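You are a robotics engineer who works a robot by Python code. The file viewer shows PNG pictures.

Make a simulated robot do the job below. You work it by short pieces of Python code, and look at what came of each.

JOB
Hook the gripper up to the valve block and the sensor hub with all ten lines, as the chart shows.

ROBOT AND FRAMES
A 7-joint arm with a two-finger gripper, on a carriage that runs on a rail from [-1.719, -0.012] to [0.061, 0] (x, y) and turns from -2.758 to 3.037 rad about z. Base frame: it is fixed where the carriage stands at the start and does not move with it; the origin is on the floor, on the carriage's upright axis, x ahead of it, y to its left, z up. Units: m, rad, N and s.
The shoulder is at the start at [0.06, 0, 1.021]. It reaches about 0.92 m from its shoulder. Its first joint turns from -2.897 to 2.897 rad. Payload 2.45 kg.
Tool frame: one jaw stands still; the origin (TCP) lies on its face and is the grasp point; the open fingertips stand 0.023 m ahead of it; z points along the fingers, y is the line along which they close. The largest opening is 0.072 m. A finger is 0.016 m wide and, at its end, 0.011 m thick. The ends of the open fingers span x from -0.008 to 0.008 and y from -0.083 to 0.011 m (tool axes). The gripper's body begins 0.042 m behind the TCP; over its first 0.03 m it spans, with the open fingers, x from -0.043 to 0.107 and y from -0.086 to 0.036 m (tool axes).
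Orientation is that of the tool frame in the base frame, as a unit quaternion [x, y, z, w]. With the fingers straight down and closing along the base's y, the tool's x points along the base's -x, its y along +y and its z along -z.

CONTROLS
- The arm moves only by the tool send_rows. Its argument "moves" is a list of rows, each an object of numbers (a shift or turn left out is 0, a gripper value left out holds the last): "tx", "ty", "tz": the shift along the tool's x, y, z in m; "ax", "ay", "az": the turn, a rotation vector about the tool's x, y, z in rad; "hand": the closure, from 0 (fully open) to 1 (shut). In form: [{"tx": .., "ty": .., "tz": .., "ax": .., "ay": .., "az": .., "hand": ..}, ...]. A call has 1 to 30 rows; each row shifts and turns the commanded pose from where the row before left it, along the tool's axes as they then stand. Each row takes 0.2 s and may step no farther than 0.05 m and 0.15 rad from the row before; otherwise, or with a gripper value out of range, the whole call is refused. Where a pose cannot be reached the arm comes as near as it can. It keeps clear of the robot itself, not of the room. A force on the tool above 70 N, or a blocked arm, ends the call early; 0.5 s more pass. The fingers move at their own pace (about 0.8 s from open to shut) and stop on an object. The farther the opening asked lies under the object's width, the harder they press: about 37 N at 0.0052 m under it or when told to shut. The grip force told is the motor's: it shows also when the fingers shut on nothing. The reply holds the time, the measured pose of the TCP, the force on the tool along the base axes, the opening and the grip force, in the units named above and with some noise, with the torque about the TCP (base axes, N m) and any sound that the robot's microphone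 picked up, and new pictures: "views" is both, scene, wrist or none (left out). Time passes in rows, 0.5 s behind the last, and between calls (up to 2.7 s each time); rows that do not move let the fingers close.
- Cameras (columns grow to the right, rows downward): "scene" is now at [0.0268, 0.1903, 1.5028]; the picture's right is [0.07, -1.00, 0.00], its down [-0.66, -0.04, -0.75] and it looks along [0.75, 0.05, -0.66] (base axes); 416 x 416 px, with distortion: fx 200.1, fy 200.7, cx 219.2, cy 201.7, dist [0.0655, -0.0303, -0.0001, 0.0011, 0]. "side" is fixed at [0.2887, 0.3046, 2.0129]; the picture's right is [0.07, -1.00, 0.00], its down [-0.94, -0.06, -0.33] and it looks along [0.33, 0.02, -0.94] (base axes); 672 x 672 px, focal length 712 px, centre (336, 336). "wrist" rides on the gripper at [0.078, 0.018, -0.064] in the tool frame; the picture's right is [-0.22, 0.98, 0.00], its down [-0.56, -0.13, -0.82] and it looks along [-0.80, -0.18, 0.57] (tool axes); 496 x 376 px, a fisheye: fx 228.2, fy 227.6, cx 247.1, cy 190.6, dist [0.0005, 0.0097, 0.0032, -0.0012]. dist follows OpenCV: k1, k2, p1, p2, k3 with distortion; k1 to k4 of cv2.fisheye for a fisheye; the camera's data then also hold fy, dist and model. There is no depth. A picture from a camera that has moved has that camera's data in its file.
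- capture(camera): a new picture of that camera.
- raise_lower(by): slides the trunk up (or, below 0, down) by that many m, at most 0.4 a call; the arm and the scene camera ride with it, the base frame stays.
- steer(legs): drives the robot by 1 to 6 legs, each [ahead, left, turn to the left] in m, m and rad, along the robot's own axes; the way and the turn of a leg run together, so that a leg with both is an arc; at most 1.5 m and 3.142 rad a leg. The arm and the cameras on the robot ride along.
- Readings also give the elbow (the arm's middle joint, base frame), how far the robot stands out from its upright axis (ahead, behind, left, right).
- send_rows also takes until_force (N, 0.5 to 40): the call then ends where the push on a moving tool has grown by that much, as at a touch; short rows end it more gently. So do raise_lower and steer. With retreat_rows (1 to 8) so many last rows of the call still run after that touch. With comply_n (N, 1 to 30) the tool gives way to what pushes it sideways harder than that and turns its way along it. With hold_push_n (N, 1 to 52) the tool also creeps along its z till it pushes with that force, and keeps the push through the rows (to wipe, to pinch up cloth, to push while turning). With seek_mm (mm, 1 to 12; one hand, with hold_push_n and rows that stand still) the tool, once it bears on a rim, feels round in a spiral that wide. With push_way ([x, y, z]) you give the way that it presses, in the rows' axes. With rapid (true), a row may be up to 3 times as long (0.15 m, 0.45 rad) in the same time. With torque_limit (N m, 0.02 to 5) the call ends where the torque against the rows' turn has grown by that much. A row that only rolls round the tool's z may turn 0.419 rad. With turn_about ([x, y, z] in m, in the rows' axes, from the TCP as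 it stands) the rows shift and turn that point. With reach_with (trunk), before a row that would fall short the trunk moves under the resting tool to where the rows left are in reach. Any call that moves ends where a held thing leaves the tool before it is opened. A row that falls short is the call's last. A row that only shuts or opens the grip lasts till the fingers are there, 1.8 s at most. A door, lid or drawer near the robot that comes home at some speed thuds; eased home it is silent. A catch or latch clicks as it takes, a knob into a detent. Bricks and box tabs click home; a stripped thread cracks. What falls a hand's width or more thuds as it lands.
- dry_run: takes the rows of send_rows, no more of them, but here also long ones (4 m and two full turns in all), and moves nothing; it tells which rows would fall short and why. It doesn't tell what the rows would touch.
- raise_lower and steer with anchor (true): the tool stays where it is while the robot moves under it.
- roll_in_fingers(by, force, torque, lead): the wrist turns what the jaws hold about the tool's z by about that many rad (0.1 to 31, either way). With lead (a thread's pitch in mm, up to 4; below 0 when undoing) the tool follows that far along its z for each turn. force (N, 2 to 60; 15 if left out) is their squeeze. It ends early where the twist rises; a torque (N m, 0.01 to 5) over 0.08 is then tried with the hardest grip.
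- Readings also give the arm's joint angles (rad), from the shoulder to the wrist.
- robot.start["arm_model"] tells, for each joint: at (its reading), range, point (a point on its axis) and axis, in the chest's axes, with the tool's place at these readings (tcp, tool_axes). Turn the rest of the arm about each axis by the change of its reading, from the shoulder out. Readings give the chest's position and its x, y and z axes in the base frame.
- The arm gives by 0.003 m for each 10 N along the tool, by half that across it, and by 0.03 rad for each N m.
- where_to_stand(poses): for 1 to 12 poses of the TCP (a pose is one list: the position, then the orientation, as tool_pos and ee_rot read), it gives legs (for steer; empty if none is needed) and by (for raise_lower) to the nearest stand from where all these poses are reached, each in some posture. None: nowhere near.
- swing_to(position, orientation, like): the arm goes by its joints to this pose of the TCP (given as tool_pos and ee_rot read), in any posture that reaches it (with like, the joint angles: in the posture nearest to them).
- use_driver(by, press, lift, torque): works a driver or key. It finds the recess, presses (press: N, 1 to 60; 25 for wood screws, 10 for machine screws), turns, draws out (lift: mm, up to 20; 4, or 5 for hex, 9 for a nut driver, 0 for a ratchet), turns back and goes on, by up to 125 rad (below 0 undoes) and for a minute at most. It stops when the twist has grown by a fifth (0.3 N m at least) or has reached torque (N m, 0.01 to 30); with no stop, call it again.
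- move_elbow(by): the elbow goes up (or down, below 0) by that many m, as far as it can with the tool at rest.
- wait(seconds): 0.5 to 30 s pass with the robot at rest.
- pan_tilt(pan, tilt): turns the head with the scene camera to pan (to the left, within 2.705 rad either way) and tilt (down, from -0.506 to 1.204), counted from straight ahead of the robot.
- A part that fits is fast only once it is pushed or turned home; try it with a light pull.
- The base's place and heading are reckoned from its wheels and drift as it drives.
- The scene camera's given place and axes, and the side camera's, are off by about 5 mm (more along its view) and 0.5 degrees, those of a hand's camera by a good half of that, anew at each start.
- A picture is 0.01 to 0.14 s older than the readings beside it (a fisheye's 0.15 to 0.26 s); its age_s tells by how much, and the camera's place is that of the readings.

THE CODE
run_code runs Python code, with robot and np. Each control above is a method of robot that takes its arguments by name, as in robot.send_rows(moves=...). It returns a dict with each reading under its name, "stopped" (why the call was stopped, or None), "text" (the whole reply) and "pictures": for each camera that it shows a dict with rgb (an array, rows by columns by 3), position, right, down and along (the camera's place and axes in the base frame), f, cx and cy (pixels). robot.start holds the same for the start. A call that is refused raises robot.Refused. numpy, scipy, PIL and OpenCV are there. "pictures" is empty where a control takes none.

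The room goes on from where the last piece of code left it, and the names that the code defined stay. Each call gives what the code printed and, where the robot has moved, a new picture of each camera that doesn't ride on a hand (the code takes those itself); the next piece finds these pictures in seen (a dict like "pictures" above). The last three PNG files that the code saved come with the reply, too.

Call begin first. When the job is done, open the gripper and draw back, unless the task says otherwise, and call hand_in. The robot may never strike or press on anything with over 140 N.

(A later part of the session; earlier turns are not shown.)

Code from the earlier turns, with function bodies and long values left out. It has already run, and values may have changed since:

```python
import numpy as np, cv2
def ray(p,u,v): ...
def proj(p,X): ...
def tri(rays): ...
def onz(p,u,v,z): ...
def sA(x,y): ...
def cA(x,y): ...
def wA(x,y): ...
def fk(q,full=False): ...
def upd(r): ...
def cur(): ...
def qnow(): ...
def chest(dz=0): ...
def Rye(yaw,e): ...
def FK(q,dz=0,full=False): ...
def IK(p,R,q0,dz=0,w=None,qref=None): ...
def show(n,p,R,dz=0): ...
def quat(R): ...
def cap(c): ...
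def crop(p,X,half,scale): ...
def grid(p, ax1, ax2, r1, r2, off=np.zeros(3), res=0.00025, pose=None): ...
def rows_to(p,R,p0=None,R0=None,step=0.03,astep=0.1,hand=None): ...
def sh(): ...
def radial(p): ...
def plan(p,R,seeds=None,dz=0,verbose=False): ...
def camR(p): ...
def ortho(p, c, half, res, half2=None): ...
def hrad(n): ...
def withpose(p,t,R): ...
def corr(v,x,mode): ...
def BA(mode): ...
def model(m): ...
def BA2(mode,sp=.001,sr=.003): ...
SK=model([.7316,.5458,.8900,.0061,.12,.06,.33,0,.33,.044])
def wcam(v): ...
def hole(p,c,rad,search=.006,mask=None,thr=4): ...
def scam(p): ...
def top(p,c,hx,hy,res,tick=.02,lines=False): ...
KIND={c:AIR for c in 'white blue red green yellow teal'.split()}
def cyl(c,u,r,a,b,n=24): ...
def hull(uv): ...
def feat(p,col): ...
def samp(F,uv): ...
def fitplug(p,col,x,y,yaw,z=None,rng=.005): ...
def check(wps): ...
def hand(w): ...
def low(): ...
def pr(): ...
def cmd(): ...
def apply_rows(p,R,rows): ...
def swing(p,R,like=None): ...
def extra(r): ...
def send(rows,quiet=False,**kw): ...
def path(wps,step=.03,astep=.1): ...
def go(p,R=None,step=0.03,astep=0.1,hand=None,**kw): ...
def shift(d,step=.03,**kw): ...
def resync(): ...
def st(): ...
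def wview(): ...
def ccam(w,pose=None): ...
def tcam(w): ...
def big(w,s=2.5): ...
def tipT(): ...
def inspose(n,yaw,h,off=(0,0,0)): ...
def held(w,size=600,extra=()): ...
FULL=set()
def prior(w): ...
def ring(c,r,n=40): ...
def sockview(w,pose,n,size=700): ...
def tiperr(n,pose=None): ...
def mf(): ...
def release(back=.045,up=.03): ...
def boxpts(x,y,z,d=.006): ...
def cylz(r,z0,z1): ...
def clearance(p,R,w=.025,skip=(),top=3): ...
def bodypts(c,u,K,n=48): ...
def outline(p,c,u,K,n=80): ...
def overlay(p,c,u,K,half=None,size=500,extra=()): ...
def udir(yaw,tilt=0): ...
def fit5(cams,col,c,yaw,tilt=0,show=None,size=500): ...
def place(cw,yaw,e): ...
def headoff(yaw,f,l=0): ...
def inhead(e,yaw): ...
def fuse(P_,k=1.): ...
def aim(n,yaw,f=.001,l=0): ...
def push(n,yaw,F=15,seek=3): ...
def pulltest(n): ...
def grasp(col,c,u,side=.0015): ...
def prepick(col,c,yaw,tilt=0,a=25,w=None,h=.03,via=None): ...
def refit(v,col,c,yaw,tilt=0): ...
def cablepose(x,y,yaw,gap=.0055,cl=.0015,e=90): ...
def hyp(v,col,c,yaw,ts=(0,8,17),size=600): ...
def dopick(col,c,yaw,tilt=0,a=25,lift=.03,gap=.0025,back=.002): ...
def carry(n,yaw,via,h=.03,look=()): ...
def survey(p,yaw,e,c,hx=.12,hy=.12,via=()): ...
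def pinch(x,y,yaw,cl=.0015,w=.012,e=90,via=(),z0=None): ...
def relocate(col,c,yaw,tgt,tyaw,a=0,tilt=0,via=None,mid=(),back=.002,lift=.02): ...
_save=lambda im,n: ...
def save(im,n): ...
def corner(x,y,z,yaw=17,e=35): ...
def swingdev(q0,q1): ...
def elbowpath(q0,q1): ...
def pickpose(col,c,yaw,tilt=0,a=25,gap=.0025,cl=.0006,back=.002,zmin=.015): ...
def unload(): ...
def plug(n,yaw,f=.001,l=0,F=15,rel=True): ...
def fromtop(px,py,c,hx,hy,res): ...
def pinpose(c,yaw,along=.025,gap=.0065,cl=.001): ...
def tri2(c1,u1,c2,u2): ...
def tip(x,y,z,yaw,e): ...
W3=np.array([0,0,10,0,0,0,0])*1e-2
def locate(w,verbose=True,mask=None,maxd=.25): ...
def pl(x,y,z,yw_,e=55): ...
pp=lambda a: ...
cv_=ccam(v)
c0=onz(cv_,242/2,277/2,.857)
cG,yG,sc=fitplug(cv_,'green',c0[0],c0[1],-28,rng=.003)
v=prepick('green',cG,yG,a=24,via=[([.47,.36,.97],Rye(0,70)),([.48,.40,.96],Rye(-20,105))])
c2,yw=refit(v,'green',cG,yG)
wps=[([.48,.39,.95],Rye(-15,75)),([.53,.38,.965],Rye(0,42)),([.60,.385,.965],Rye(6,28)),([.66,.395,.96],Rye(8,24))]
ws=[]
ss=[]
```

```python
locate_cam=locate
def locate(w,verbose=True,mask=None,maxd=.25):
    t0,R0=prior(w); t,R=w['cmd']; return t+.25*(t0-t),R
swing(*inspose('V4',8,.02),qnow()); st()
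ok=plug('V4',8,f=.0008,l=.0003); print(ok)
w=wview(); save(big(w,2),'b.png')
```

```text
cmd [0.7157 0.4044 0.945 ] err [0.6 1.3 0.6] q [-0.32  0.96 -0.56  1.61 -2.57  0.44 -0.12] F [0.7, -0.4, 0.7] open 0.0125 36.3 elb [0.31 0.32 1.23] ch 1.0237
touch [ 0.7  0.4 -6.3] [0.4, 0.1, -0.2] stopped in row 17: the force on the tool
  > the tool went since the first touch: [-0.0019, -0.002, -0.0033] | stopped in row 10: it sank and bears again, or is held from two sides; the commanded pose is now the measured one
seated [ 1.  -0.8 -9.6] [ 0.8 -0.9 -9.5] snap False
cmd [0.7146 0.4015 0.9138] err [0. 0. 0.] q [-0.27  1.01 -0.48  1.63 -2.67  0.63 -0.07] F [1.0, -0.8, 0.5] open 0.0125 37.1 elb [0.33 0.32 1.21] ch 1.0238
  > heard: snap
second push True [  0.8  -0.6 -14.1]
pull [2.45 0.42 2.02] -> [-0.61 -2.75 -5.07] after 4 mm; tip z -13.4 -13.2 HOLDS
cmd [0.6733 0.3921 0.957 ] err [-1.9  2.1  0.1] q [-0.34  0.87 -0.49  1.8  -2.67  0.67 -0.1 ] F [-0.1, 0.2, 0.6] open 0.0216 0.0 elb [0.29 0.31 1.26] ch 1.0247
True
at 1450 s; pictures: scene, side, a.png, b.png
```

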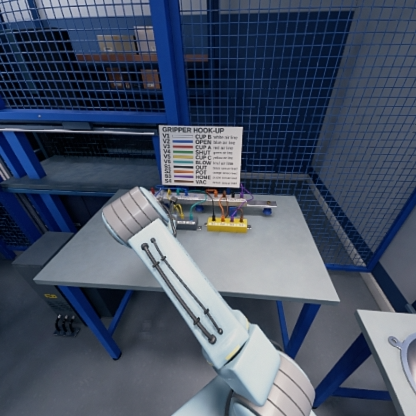

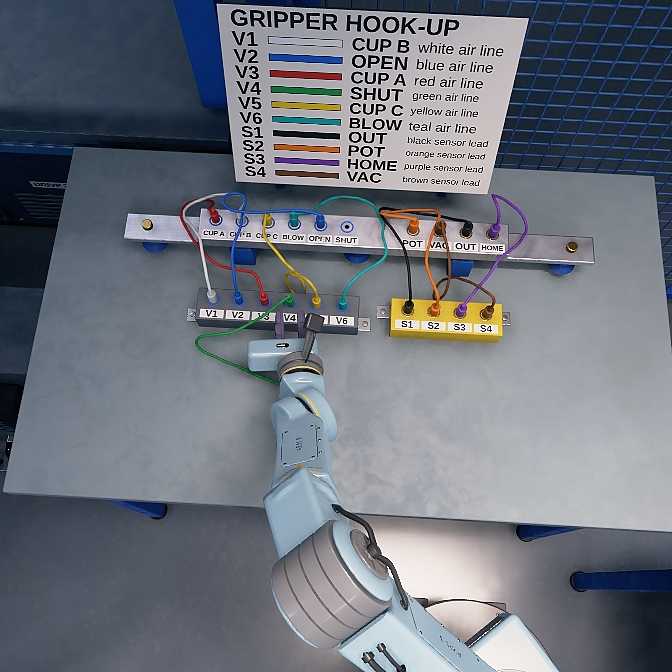

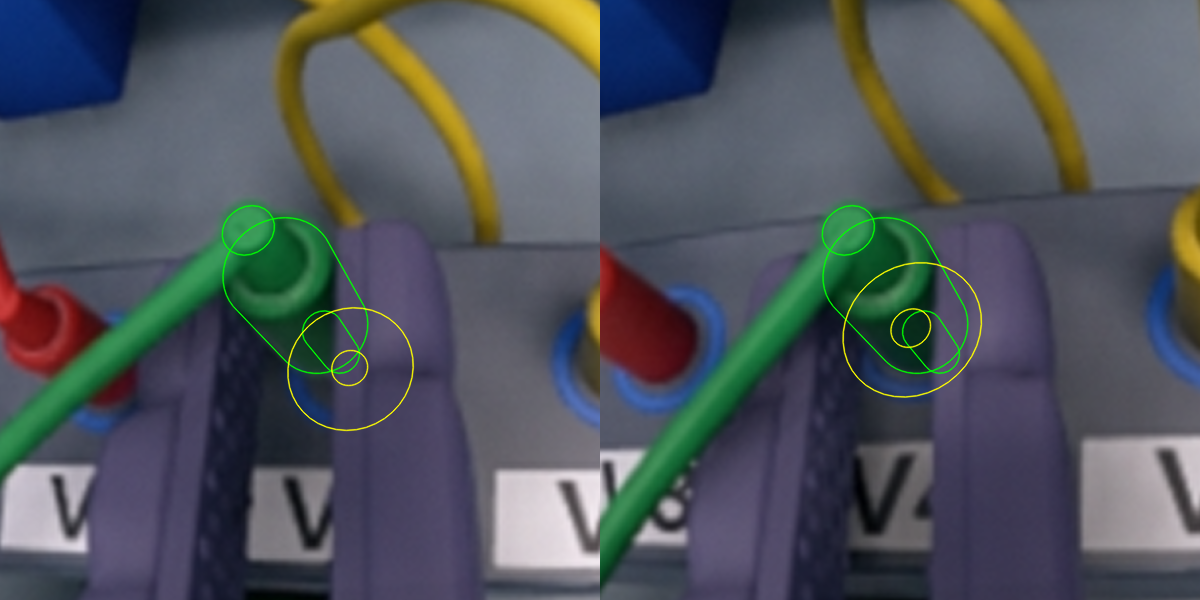

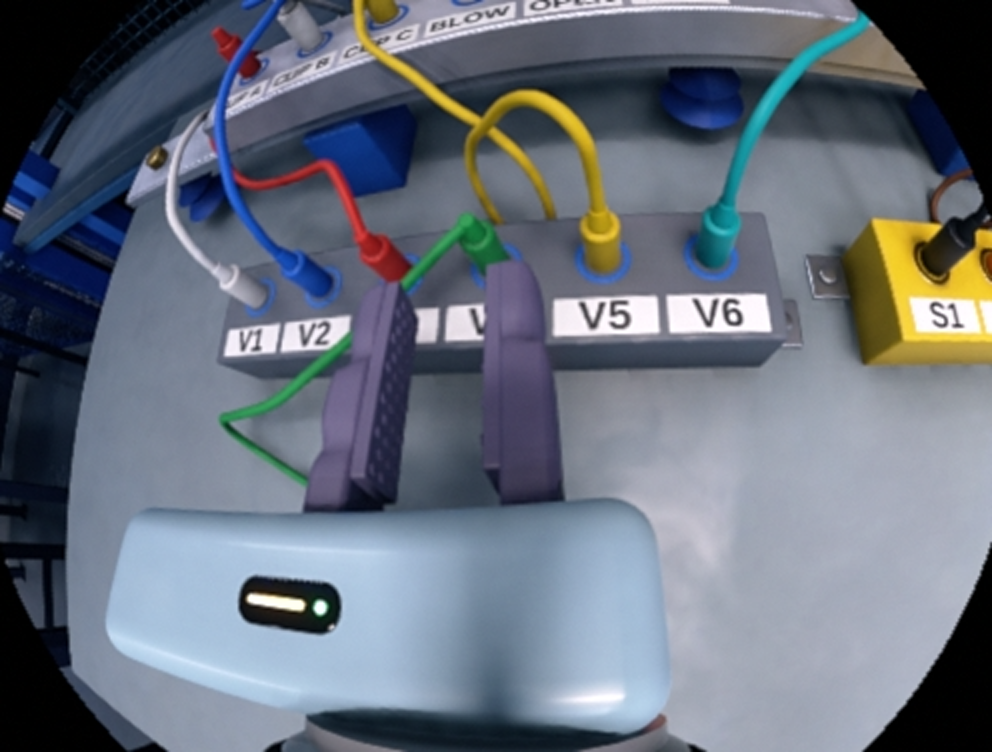

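```python
locate=locate_cam
cw,cs=survey([.53,.27,1.0],20,52,[.61,.42],hx=.13,hy=.15,via=[([.62,.37,1.01],Rye(10,32))])
```

```text
every row is in reach
cmd [0.53 0.27 1.  ] err [-0.8  1.9  0.6] q [-0.01  0.34 -0.18  2.24 -2.54  0.13 -0.48] F [0.5, -0.1, 0.1] open 0.0216 0.0 elb [0.24 0.14 1.4 ] ch 1.0246
at 1453 s; pictures: scene, side, c.png, b.png
```

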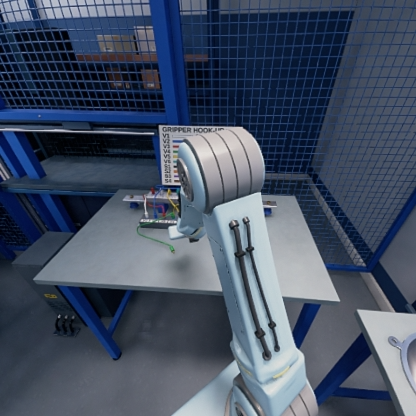

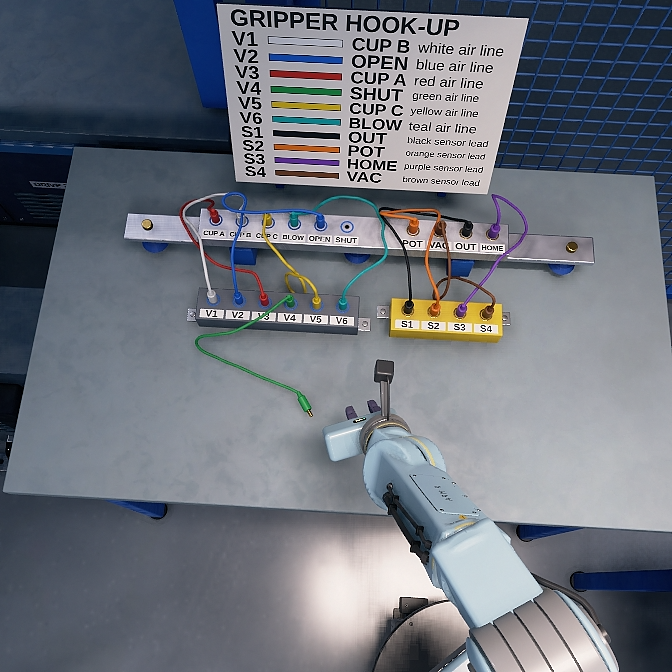

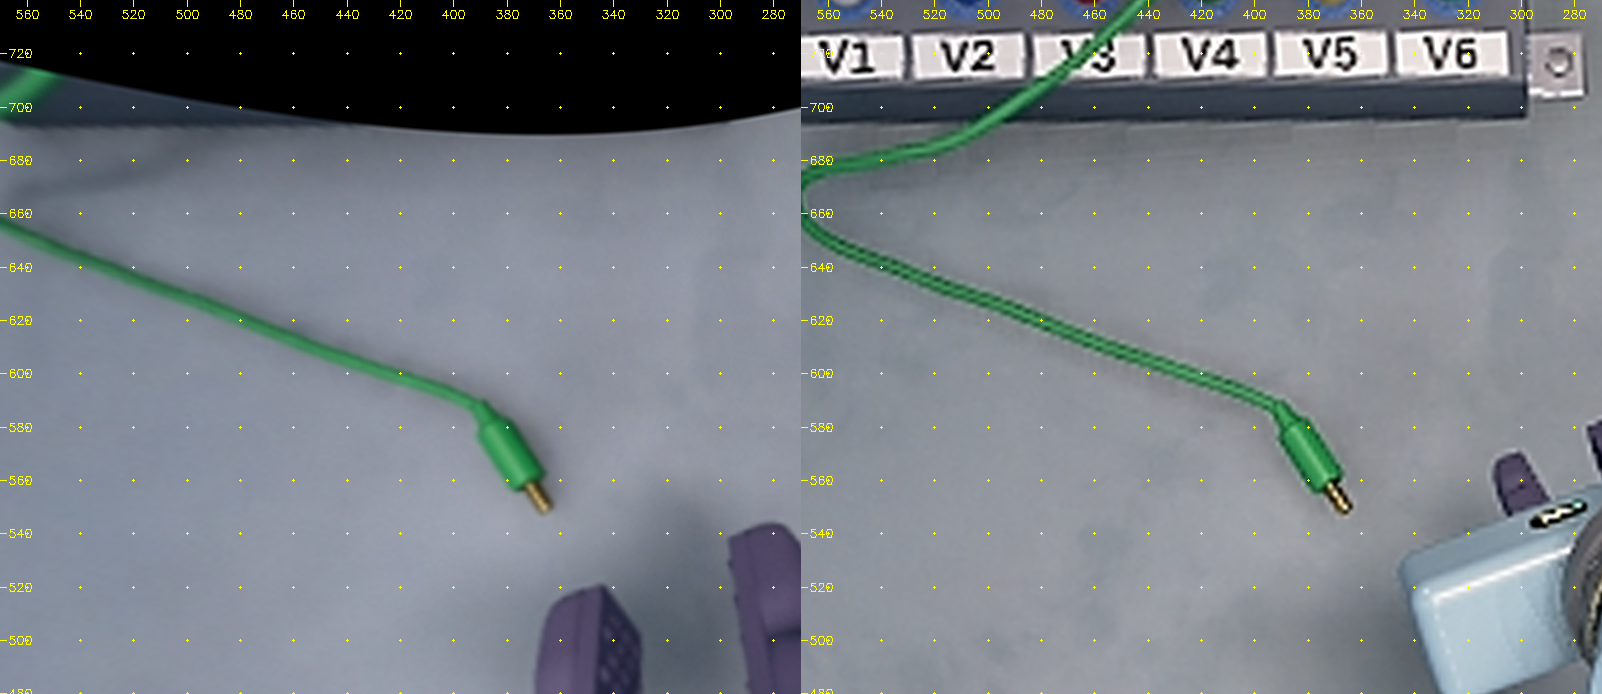

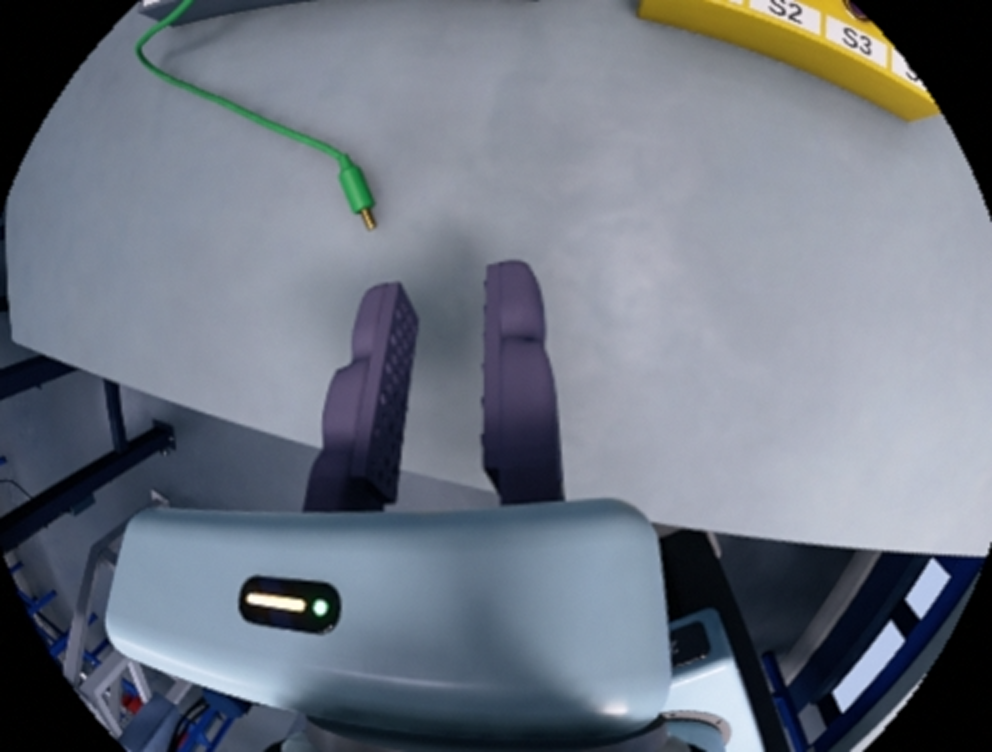

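```python
f1=fitplug(cw,'green',.569,.379,32,rng=.003); f2=fitplug(cs,'green',.569,.379,32,rng=.003); print(f1,f2)
cG=(f1[0]+f2[0])/2; yG=(f1[1]+f2[1])/2
for a in (24,21,18): print(a,clearance(*pickpose('green',cG,yG,0,a)))
wps=[([.53,.33,1.0],Rye(8,62)),([.54,.36,1.0],Rye(15,90))]
if check(wps):
    send(path(wps,.02,.06)); st()
    v=prepick('green',cG,yG,a=21,via=[([.565,.37,.97],Rye(28,106))])
    c2,yw=refit(v,'green',cG,yG)
    save(np.hstack([big(v,2)]),'b.png'); save(hyp(v,'green',c2,yw),'a.png')
```

```text
(array([0.57 , 0.379, 0.857]), np.float64(33.192033623354035), np.float64(0.24047626972939545)) (array([0.5694, 0.3792, 0.857 ]), np.float64(33.34855575003157), np.float64(0.3324342634133689))
24 [(-1.0, 'cam', 'valve'), (14.9, 'cam', 'V4'), (33.2, 'cam', 'V3')]
21 [(5.1, 'cam', 'valve'), (17.6, 'cam', 'V4'), (35.7, 'cam', 'V3')]
18 [(11.1, 'cam', 'valve'), (20.7, 'cam', 'V4'), (38.5, 'cam', 'V3')]
every row is in reach
cmd [0.54 0.36 1.  ] err [-1.5  1.9  2.1] q [-0.49  0.74 -0.86  1.61 -2.17 -1.27  0.24] F [0.0, -0.2, 0.3] open 0.0216 0.1 elb [0.24 0.3  1.31] ch 1.0246
clear [(5.1, 'cam', 'valve'), (17.6, 'cam', 'V4'), (35.7, 'cam', 'V3')]
every row is in reach
cmd [0.5824 0.3761 0.9049] err [-1.1  0.8  0.6] q [-0.22  1.06 -0.63  1.17 -2.1  -1.74  0.24] F [1.3, 0.7, 0.0] open 0.0216 0.1 elb [0.35 0.31 1.2 ] ch 1.0246
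refit [-1.1 -1.7  0. ] 32.2 0.26
at 1459 s; pictures: scene, side, b.png, a.png
```

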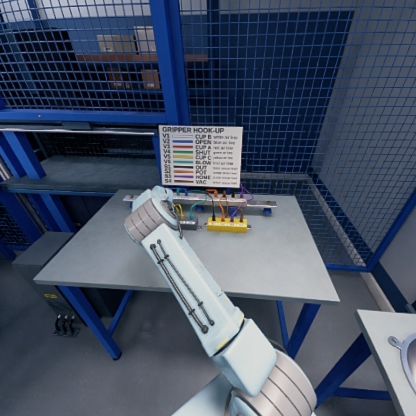

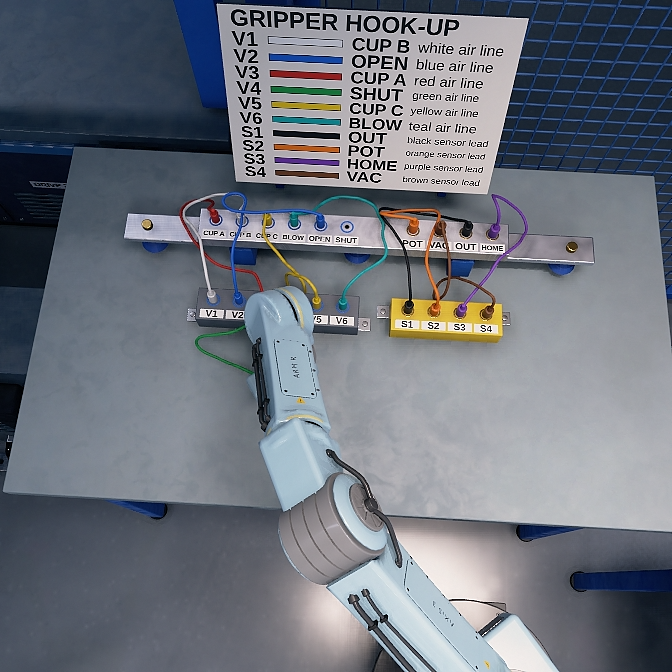

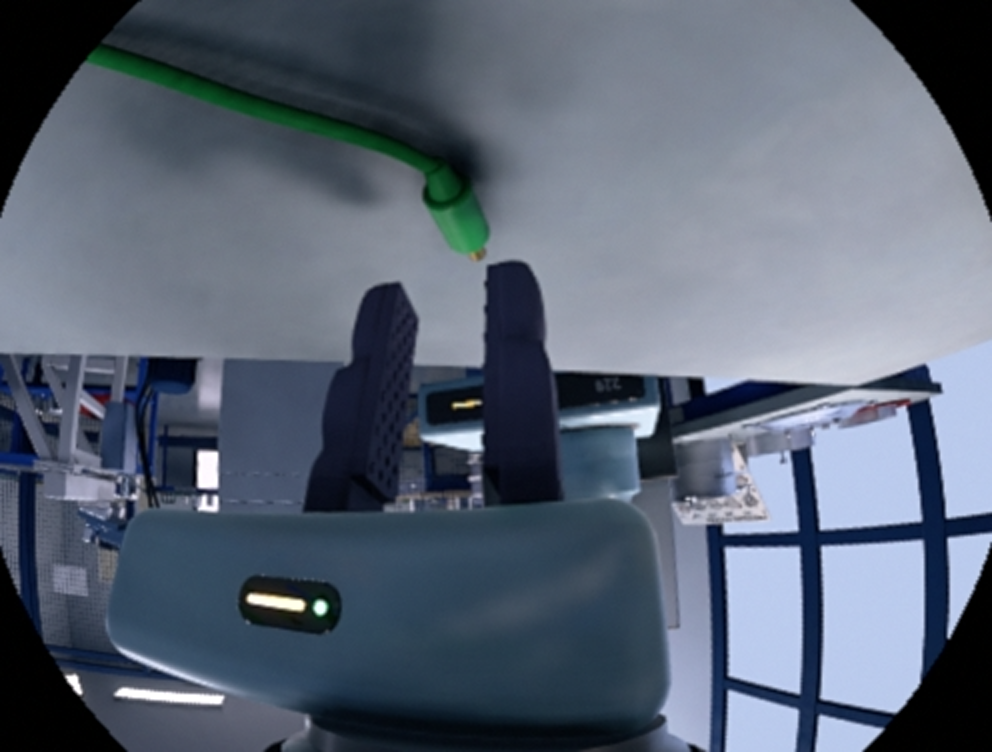

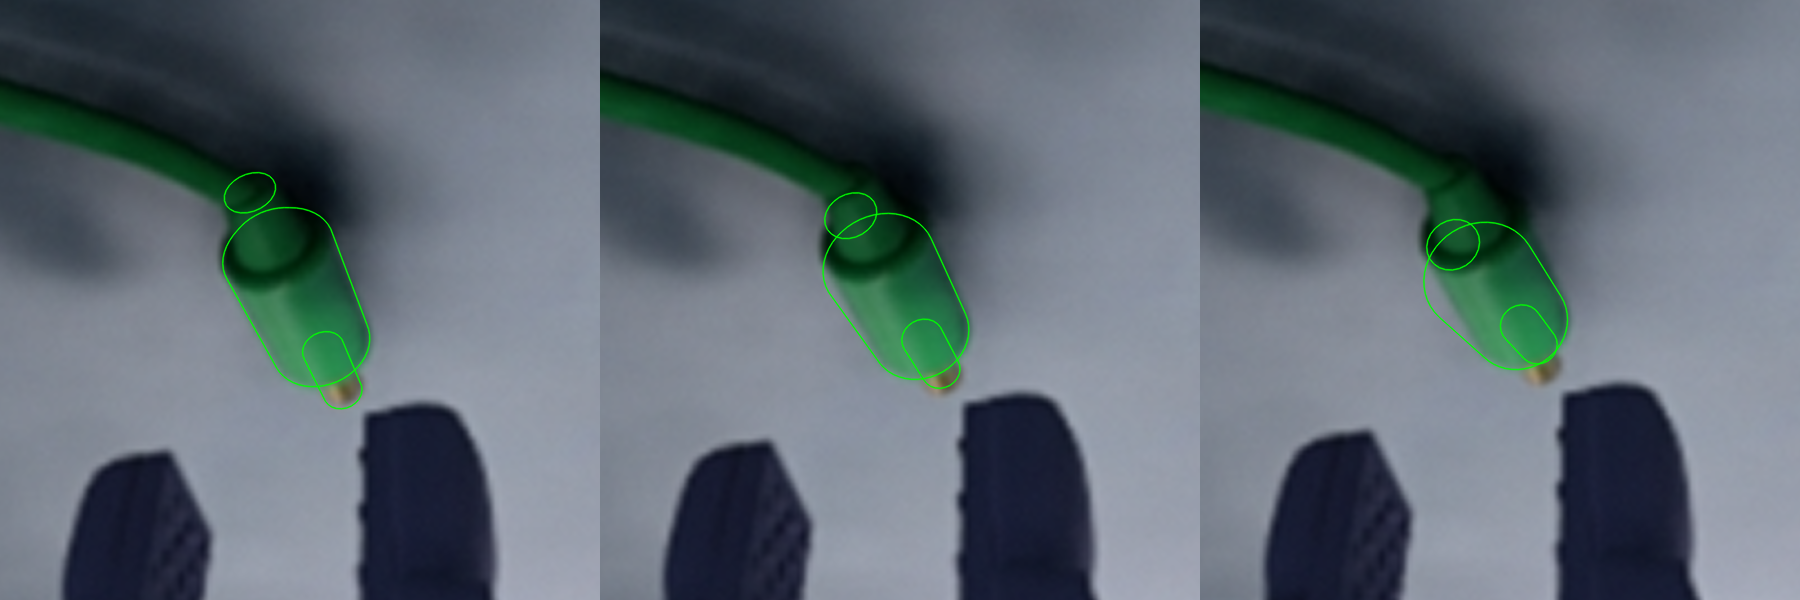

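```python
if dopick('green',(2*c2+cG)/3,(yw+yG)/2,a=18):
    wps=[([.56,.36,1.03],Rye(22,92)),([.63,.34,1.11],Rye(12,52)),([.75,.33,1.13],Rye(14,24)),([.85,.32,1.12],Rye(16,18))]
    ws=[]
    if check(wps):
        for wp in wps:
            r=send(path([wp],.02,.08)); ws.append(wview()); st()
            if np.linalg.norm(r['wrist_force'])>3: print('F',r['wrist_force']); break
    save(np.vstack([np.hstack([big(x,1.7) for x in ws[:2]]),np.hstack([big(x,1.7) for x in ws[2:]])]),'b.png'); save(held(ws[-1],700),'c.png')
```

```text
cmd [0.5807 0.3742 0.8749] err [-0.4 -0.   2.5] q [-0.25  1.08 -0.65  1.24 -2.12 -1.59  0.14] F [-0.9, -0.2, -0.9] open 0.0216 0.1 elb [0.34 0.33 1.19] ch 1.0246
open 0.0124 36.7 [0.0, 0.0, -0.1]
held [-0.0019 -0.007   0.0195] 18.0
every row is in reach
cmd [0.56 0.36 1.03] err [0.9 1.3 1.5] q [-0.4   0.74 -0.82  1.47 -2.17 -1.44  0.22] F [-0.2, -0.3, 0.0] open 0.0124 37.5 elb [0.27 0.29 1.3 ] ch 1.0246
cmd [0.63 0.34 1.11] err [-0.8 -0.4  0.1] q [-0.6   0.64 -1.06  1.66 -2.24 -0.64 -0.07] F [-0.2, 0.0, -0.7] open 0.0124 36.6 elb [0.21 0.28 1.34] ch 1.0246
cmd [0.75 0.33 1.13] err [0.9 0.1 0.3] q [ 0.09  0.58 -0.17  1.56 -2.33  0.22 -0.74] F [-0.1, 0.2, -1.3] open 0.0124 36.9 elb [0.32 0.17 1.34] ch 1.0246
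cmd [0.85 0.32 1.12] err [-0.4  0.4 -0.4] q [ 0.31  0.79  0.01  1.22 -2.5   0.18 -0.71] F [0.5, 0.0, -0.1] open 0.0124 37.0 elb [0.4  0.16 1.28] ch 1.0246
at 1476 s; pictures: scene, side, a.png, b.png, c.png
```

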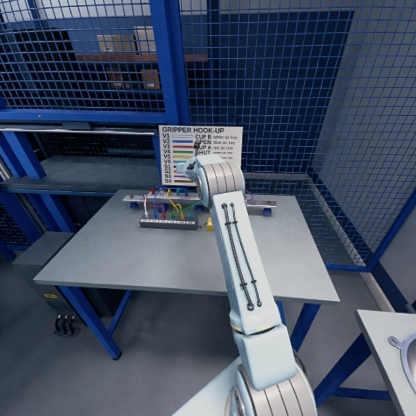

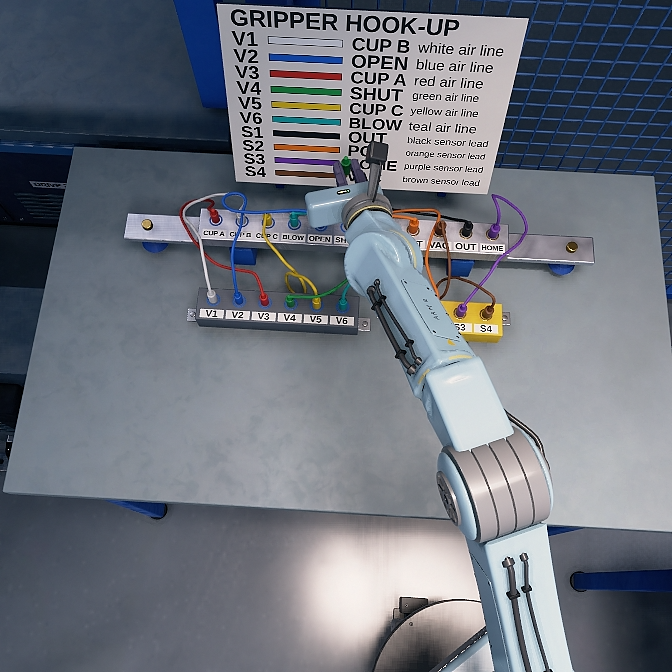

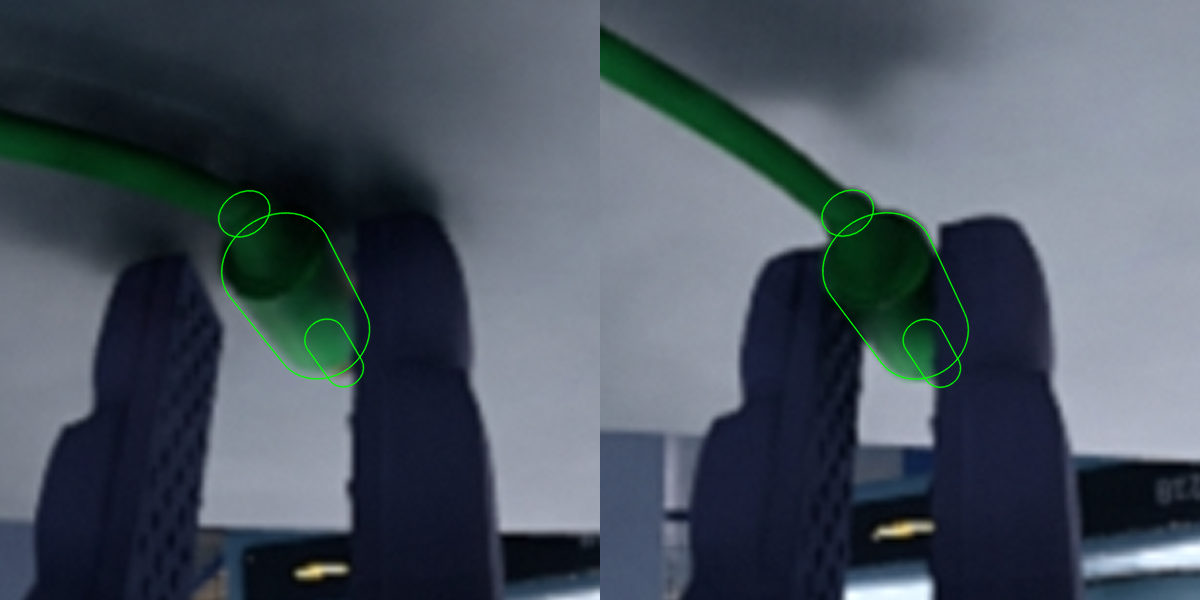

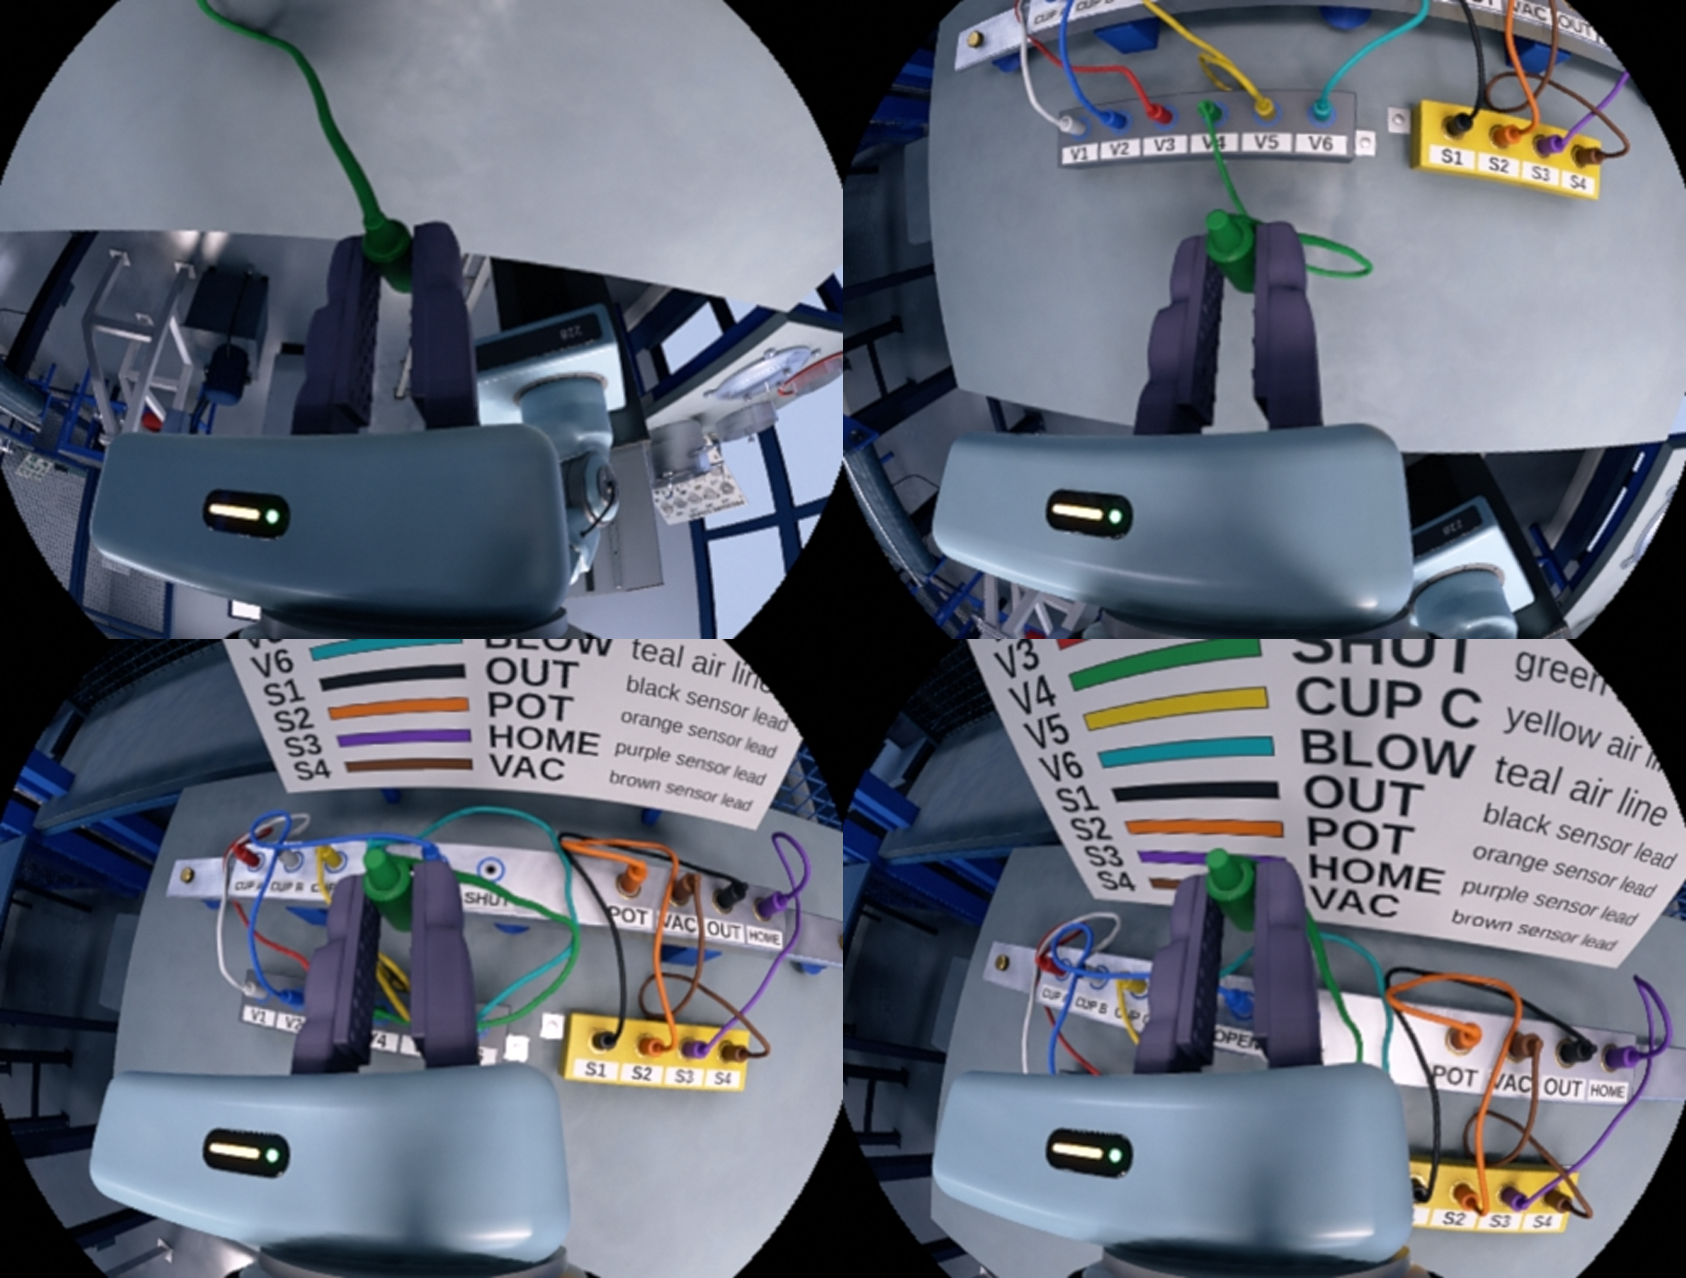

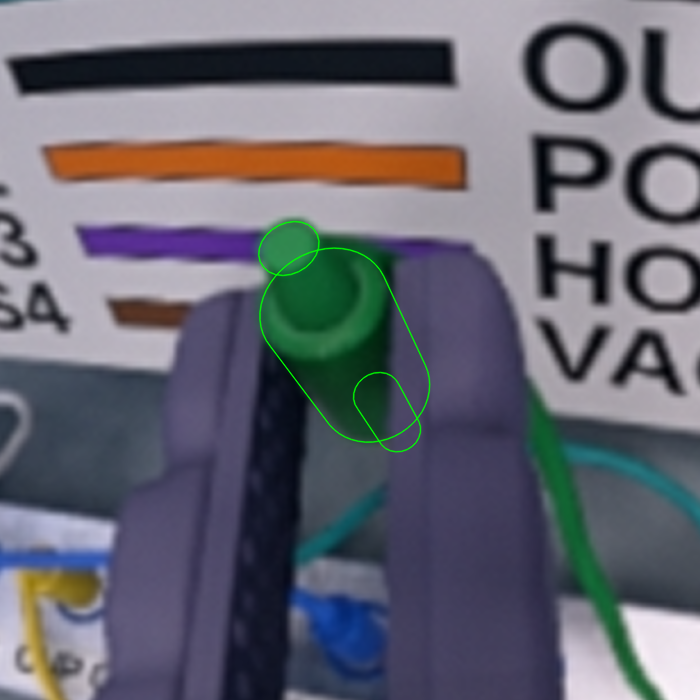

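```python
q0=qnow()
for yw_ in [-5,0,4,8,12,16]:
    out=[]
    for q3 in (.4,0,-.4):
        q,ep,er=IK(*inspose('SHUT',yw_,-.012),[q0[0],1.,q3,1.4,-2.6,.6,-.6],w=W3); out.append((q.round(2).tolist(),round(float(ep),4)))
    print(yw_,out,clearance(*inspose('SHUT',yw_,-.012),w=.021,top=4)[2:])
```

```text
-5 [([0.41, 1.04, 0.4, 1.29, -2.46, 0.97, -1.2], 0.0), ([0.2, 1.0, 0.0, 1.29, -2.27, 0.74, -0.95], 0.0), ([-0.01, 1.04, -0.4, 1.29, -2.12, 0.51, -0.69], 0.0)] [(9.8, 'mov', 'OPEN'), (24.8, 'motor', 'V6')]
0 [([0.44, 1.02, 0.4, 1.33, -2.54, 0.88, -1.12], 0.0), ([0.22, 0.98, -0.0, 1.33, -2.42, 0.68, -0.82], 0.0), ([0.0, 1.02, -0.4, 1.33, -2.39, 0.47, -0.46], 0.0)] [(10.0, 'mov', 'OPEN'), (24.9, 'motor', 'V6')]
4 [([0.46, 1.01, 0.4, 1.36, -2.62, 0.82, -1.05], 0.0), ([0.24, 0.97, 0.0, 1.36, -2.56, 0.63, -0.71], 0.0), ([0.02, 1.01, -0.4, 1.36, -2.63, 0.46, -0.26], 0.0)] [(9.9, 'mov', 'OPEN'), (24.8, 'motor', 'V6')]
8 [([0.48, 1.0, 0.4, 1.37, -2.7, 0.75, -0.97], 0.0), ([0.26, 0.96, 0.0, 1.37, -2.71, 0.6, -0.58], 0.0), ([0.04, 1.0, -0.4, 1.37, -2.86, 0.47, -0.08], 0.0)] [(9.6, 'mov', 'OPEN'), (24.6, 'motor', 'V6')]
12 [([0.51, 1.0, 0.4, 1.39, -2.8, 0.69, -0.88], 0.0), ([0.3, 0.96, 0.03, 1.39, -2.86, 0.57, -0.49], 0.0002), ([0.2, 0.96, -0.12, 1.38, -2.86, 0.52, -0.35], 0.0013)] [(9.3, 'mov', 'OPEN'), (24.1, 'housing', 'bar')]
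16 [([0.57, 1.01, 0.49, 1.39, -2.86, 0.65, -0.91], 0.0008), ([0.46, 0.97, 0.29, 1.38, -2.86, 0.59, -0.72], 0.0018), ([0.37, 0.96, 0.14, 1.38, -2.86, 0.54, -0.58], 0.0028)] [(9.3, 'mov', 'OPEN'), (21.0, 'housing', 'bar')]
at 1476 s; pictures: none, as the robot has not moved
```

```python
def locate(w,verbose=True,mask=None,maxd=.25):
    t0,R0=prior(w); t,R=w['cmd']; return t+.25*(t0-t),R
go([.855,.32,1.08],Rye(1,18),step=.015,astep=.06); resync(); st()
w=carry('SHUT',1,[([.85,.319,1.04],Rye(1,18))],h=.02,look=(0,))
```

```text
cmd [0.855 0.32  1.08 ] err [-0.8  0.  -0.4] q [-0.03  0.94 -0.55  1.18 -1.8   0.19 -0.91] F [0.3, -0.3, 0.6] open 0.0124 37.2 elb [0.38 0.25 1.24] ch 1.0246
clear [(6.1, 'fix', 'bar'), (6.1, 'mov', 'bar'), (17.0, 'mov', 'OPEN')]
every row is in reach
cmd [0.8351 0.3192 1.0028] err [-0.3  0.3  0.5] q [ 0.04  0.96 -0.34  1.33 -2.36  0.44 -0.55] F [-0.4, 0.0, 0.7] open 0.0124 36.5 elb [0.39 0.24 1.23] ch 1.0247
[ 0.   0.2 20.1]
at 1481 s; pictures: scene, side, b.png
```

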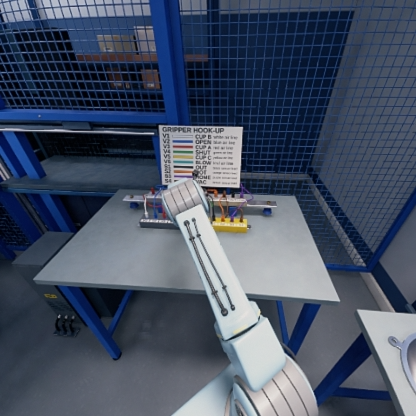

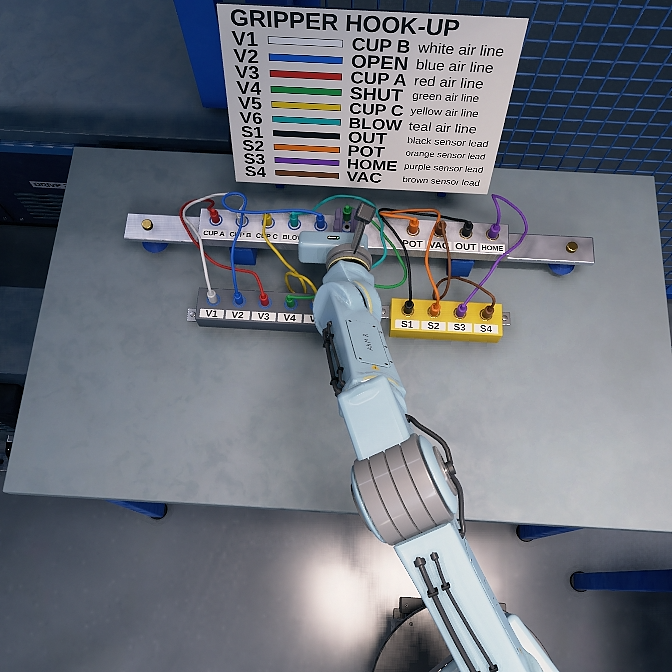

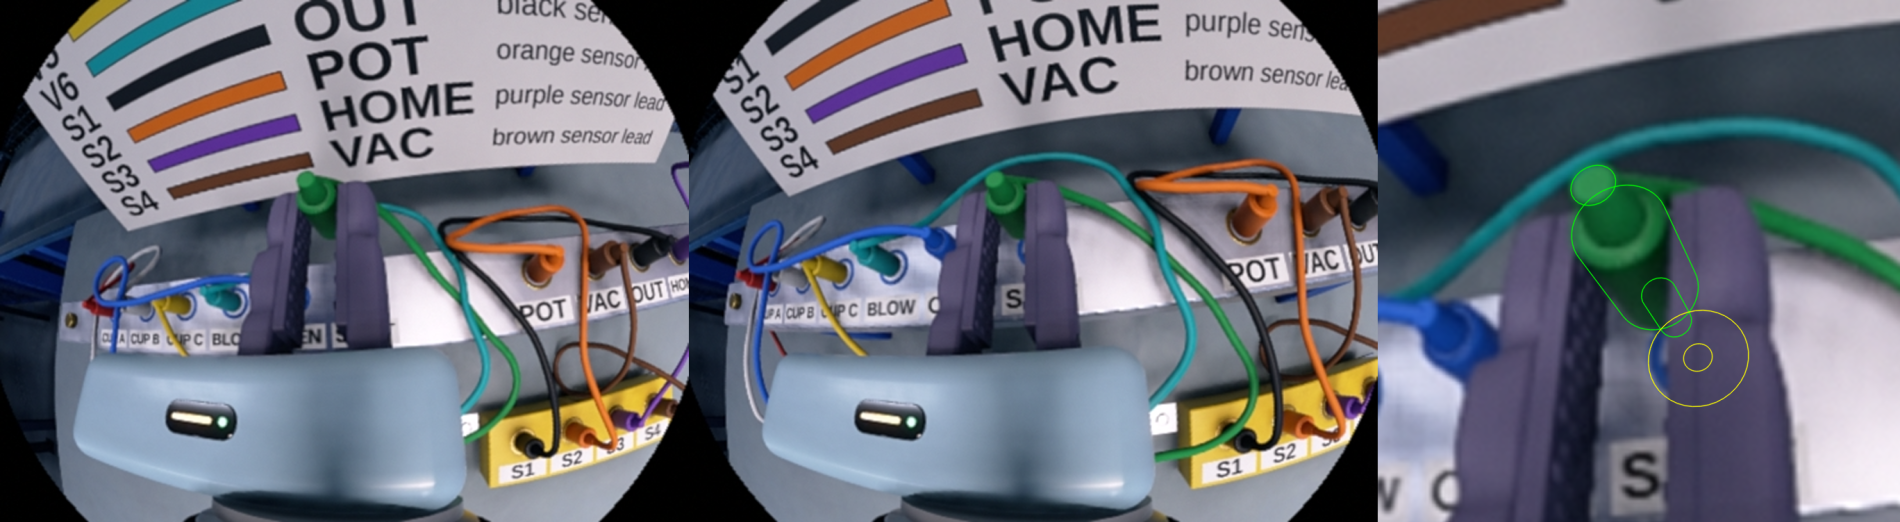

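```python
ok=plug('SHUT',1,f=.0006); print(ok,len(FULL))
w=wview(); save(big(w,2),'b.png')
```

```text
touch [ 0.3 -0.1 -6.9] [0.9, 1.0, 0.5] stopped in row 16: the force on the tool
  > the tool went since the first touch: [-0.001, -0.0004, -0.0021] | stopped in row 10: it sank and bears again, or is held from two sides; the commanded pose is now the measured one
seated [-0.8 -0.8 -8.7] [-0.8 -1.1 -8.4] snap False
cmd [0.8341 0.3177 0.9741] err [0.  0.  0.1] q [ 0.07  1.   -0.29  1.35 -2.51  0.52 -0.48] F [1.4, -0.1, 2.0] open 0.0124 36.9 elb [0.41 0.24 1.21] ch 1.0246
  > heard: snap
second push True [ -0.7  -0.6 -12.1]
pull [3.53 0.39 2.7 ] -> [ 0.74 -2.24 -3.74] after 2 mm; tip z -13.5 -13.5 HOLDS
cmd [0.7913 0.313  1.0148] err [ 0.9  0.7 -2.1] q [ 0.03  0.85 -0.28  1.53 -2.55  0.58 -0.47] F [-1.0, 0.4, -0.2] open 0.0215 0.1 elb [0.37 0.23 1.26] ch 1.024
True 20
at 1518 s; pictures: scene, side, a.png, b.png
```

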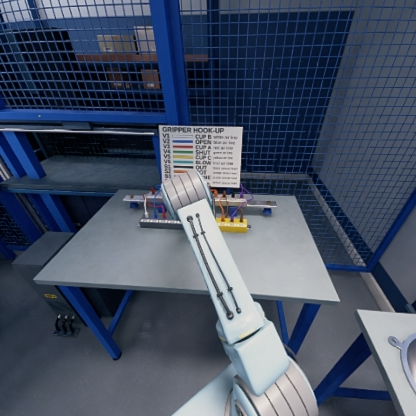

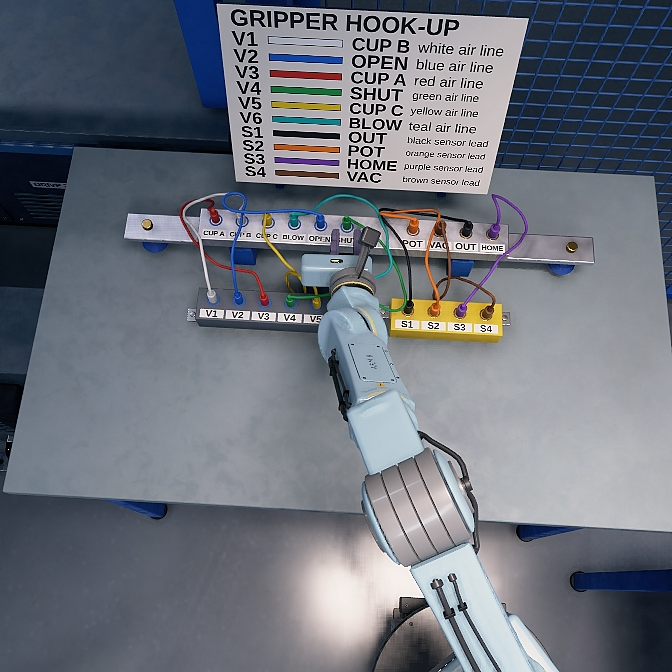

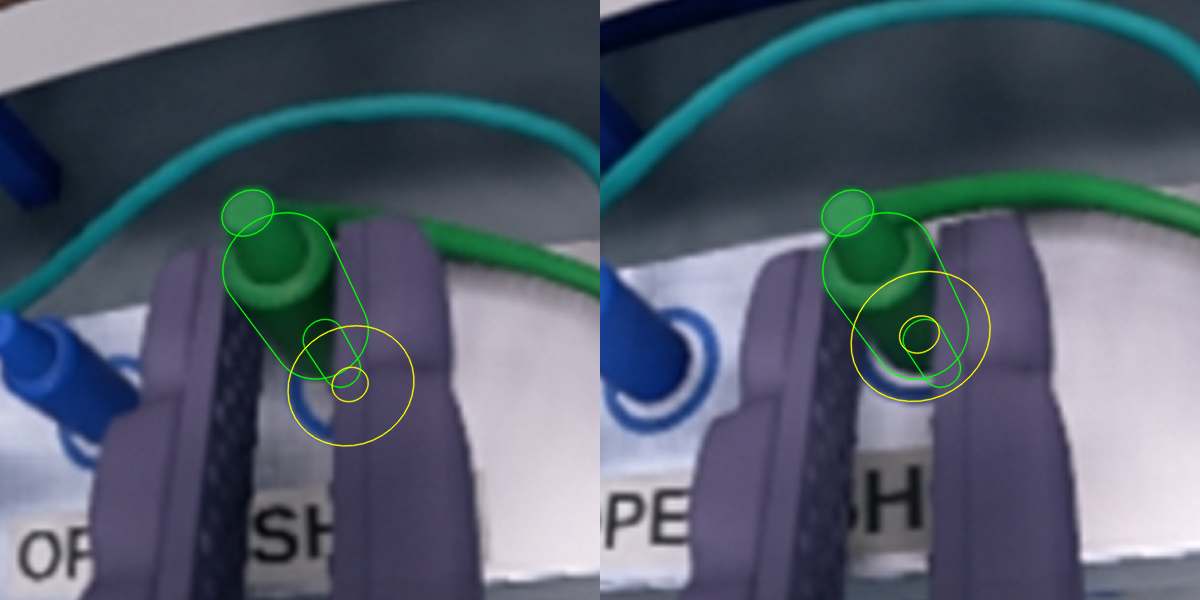

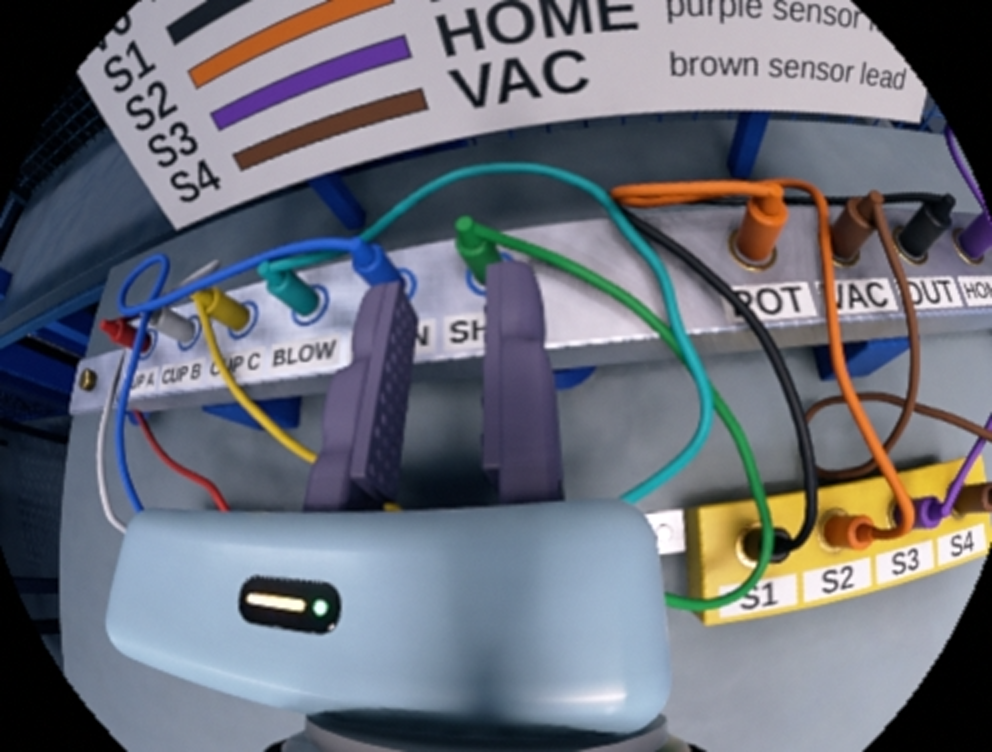

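```python
go([.775,.313,1.09],Rye(1,20),step=.012); go([.66,.33,1.08],Rye(1,20),step=.02); st()
COL=dict(V1='white',V2='blue',V3='red',V4='green',V5='yellow',V6='teal',S1='black',S2='orange',S3='purple',S4='brown',CUPB='white',OPEN='blue',CUPA='red',SHUT='green',CUPC='yellow',BLOW='teal',OUT='black',POT='orange',HOME='purple',VAC='brown')
views={}
up=np.array([0,0,-1.])
def look(y,yaw,x=.64,z=.975,e=14):
    wps=[([x,y,z],Rye(yaw,e))]
    if not check(wps): return None
    send(path(wps,.02,.08)); resync(); w=wview(); st(); return w
for y in (.37,.49):
    views[y]=look(y,2)
def strip(w,names,size=310):
    c=ccam(w,prior(w)); out=[]
    for n in names:
        im=overlay(c,SK[n]+[0,0,.0125],up,KIND[COL[n]],size=size).copy(); cv2.putText(im,n,(5,20),0,.7,(255,255,0),2); out.append(im)
    return np.hstack(out)
a,b=views[.49],views[.37]
save(np.vstack([np.hstack([strip(a,['CUPA','CUPB','CUPC']),strip(b,['BLOW','OPEN','SHUT'])]),np.hstack([strip(a,['V1','V2','V3']),strip(b,['V4','V5','V6'])])]),'a.png')
save(np.hstack([big(a,2),big(b,2)]),'b.png')
```

```text
cmd [0.66 0.33 1.08] err [-0.3  2.2 -2. ] q [-0.24  0.56 -0.39  1.89 -2.34  0.65 -0.63] F [0.8, 0.5, 0.1] open 0.0215 0.1 elb [0.26 0.22 1.35] ch 1.024
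every row is in reach
cmd [0.64  0.37  0.975] err [ 0.3  0.  -0.9] q [-0.3   0.79 -0.35  1.92 -2.56  0.97 -0.42] F [1.2, -0.3, 0.8] open 0.0215 0.1 elb [0.29 0.29 1.28] ch 1.0241
every row is in reach
cmd [0.64  0.49  0.975] err [ 0.2 -1.1  0.2] q [-0.41  0.92 -0.33  1.57 -2.15  0.89 -0.75] F [-0.2, -0.3, -0.3] open 0.0215 0.1 elb [0.27 0.34 1.24] ch 1.0241
at 1528 s; pictures: scene, side, a.png, b.png
```

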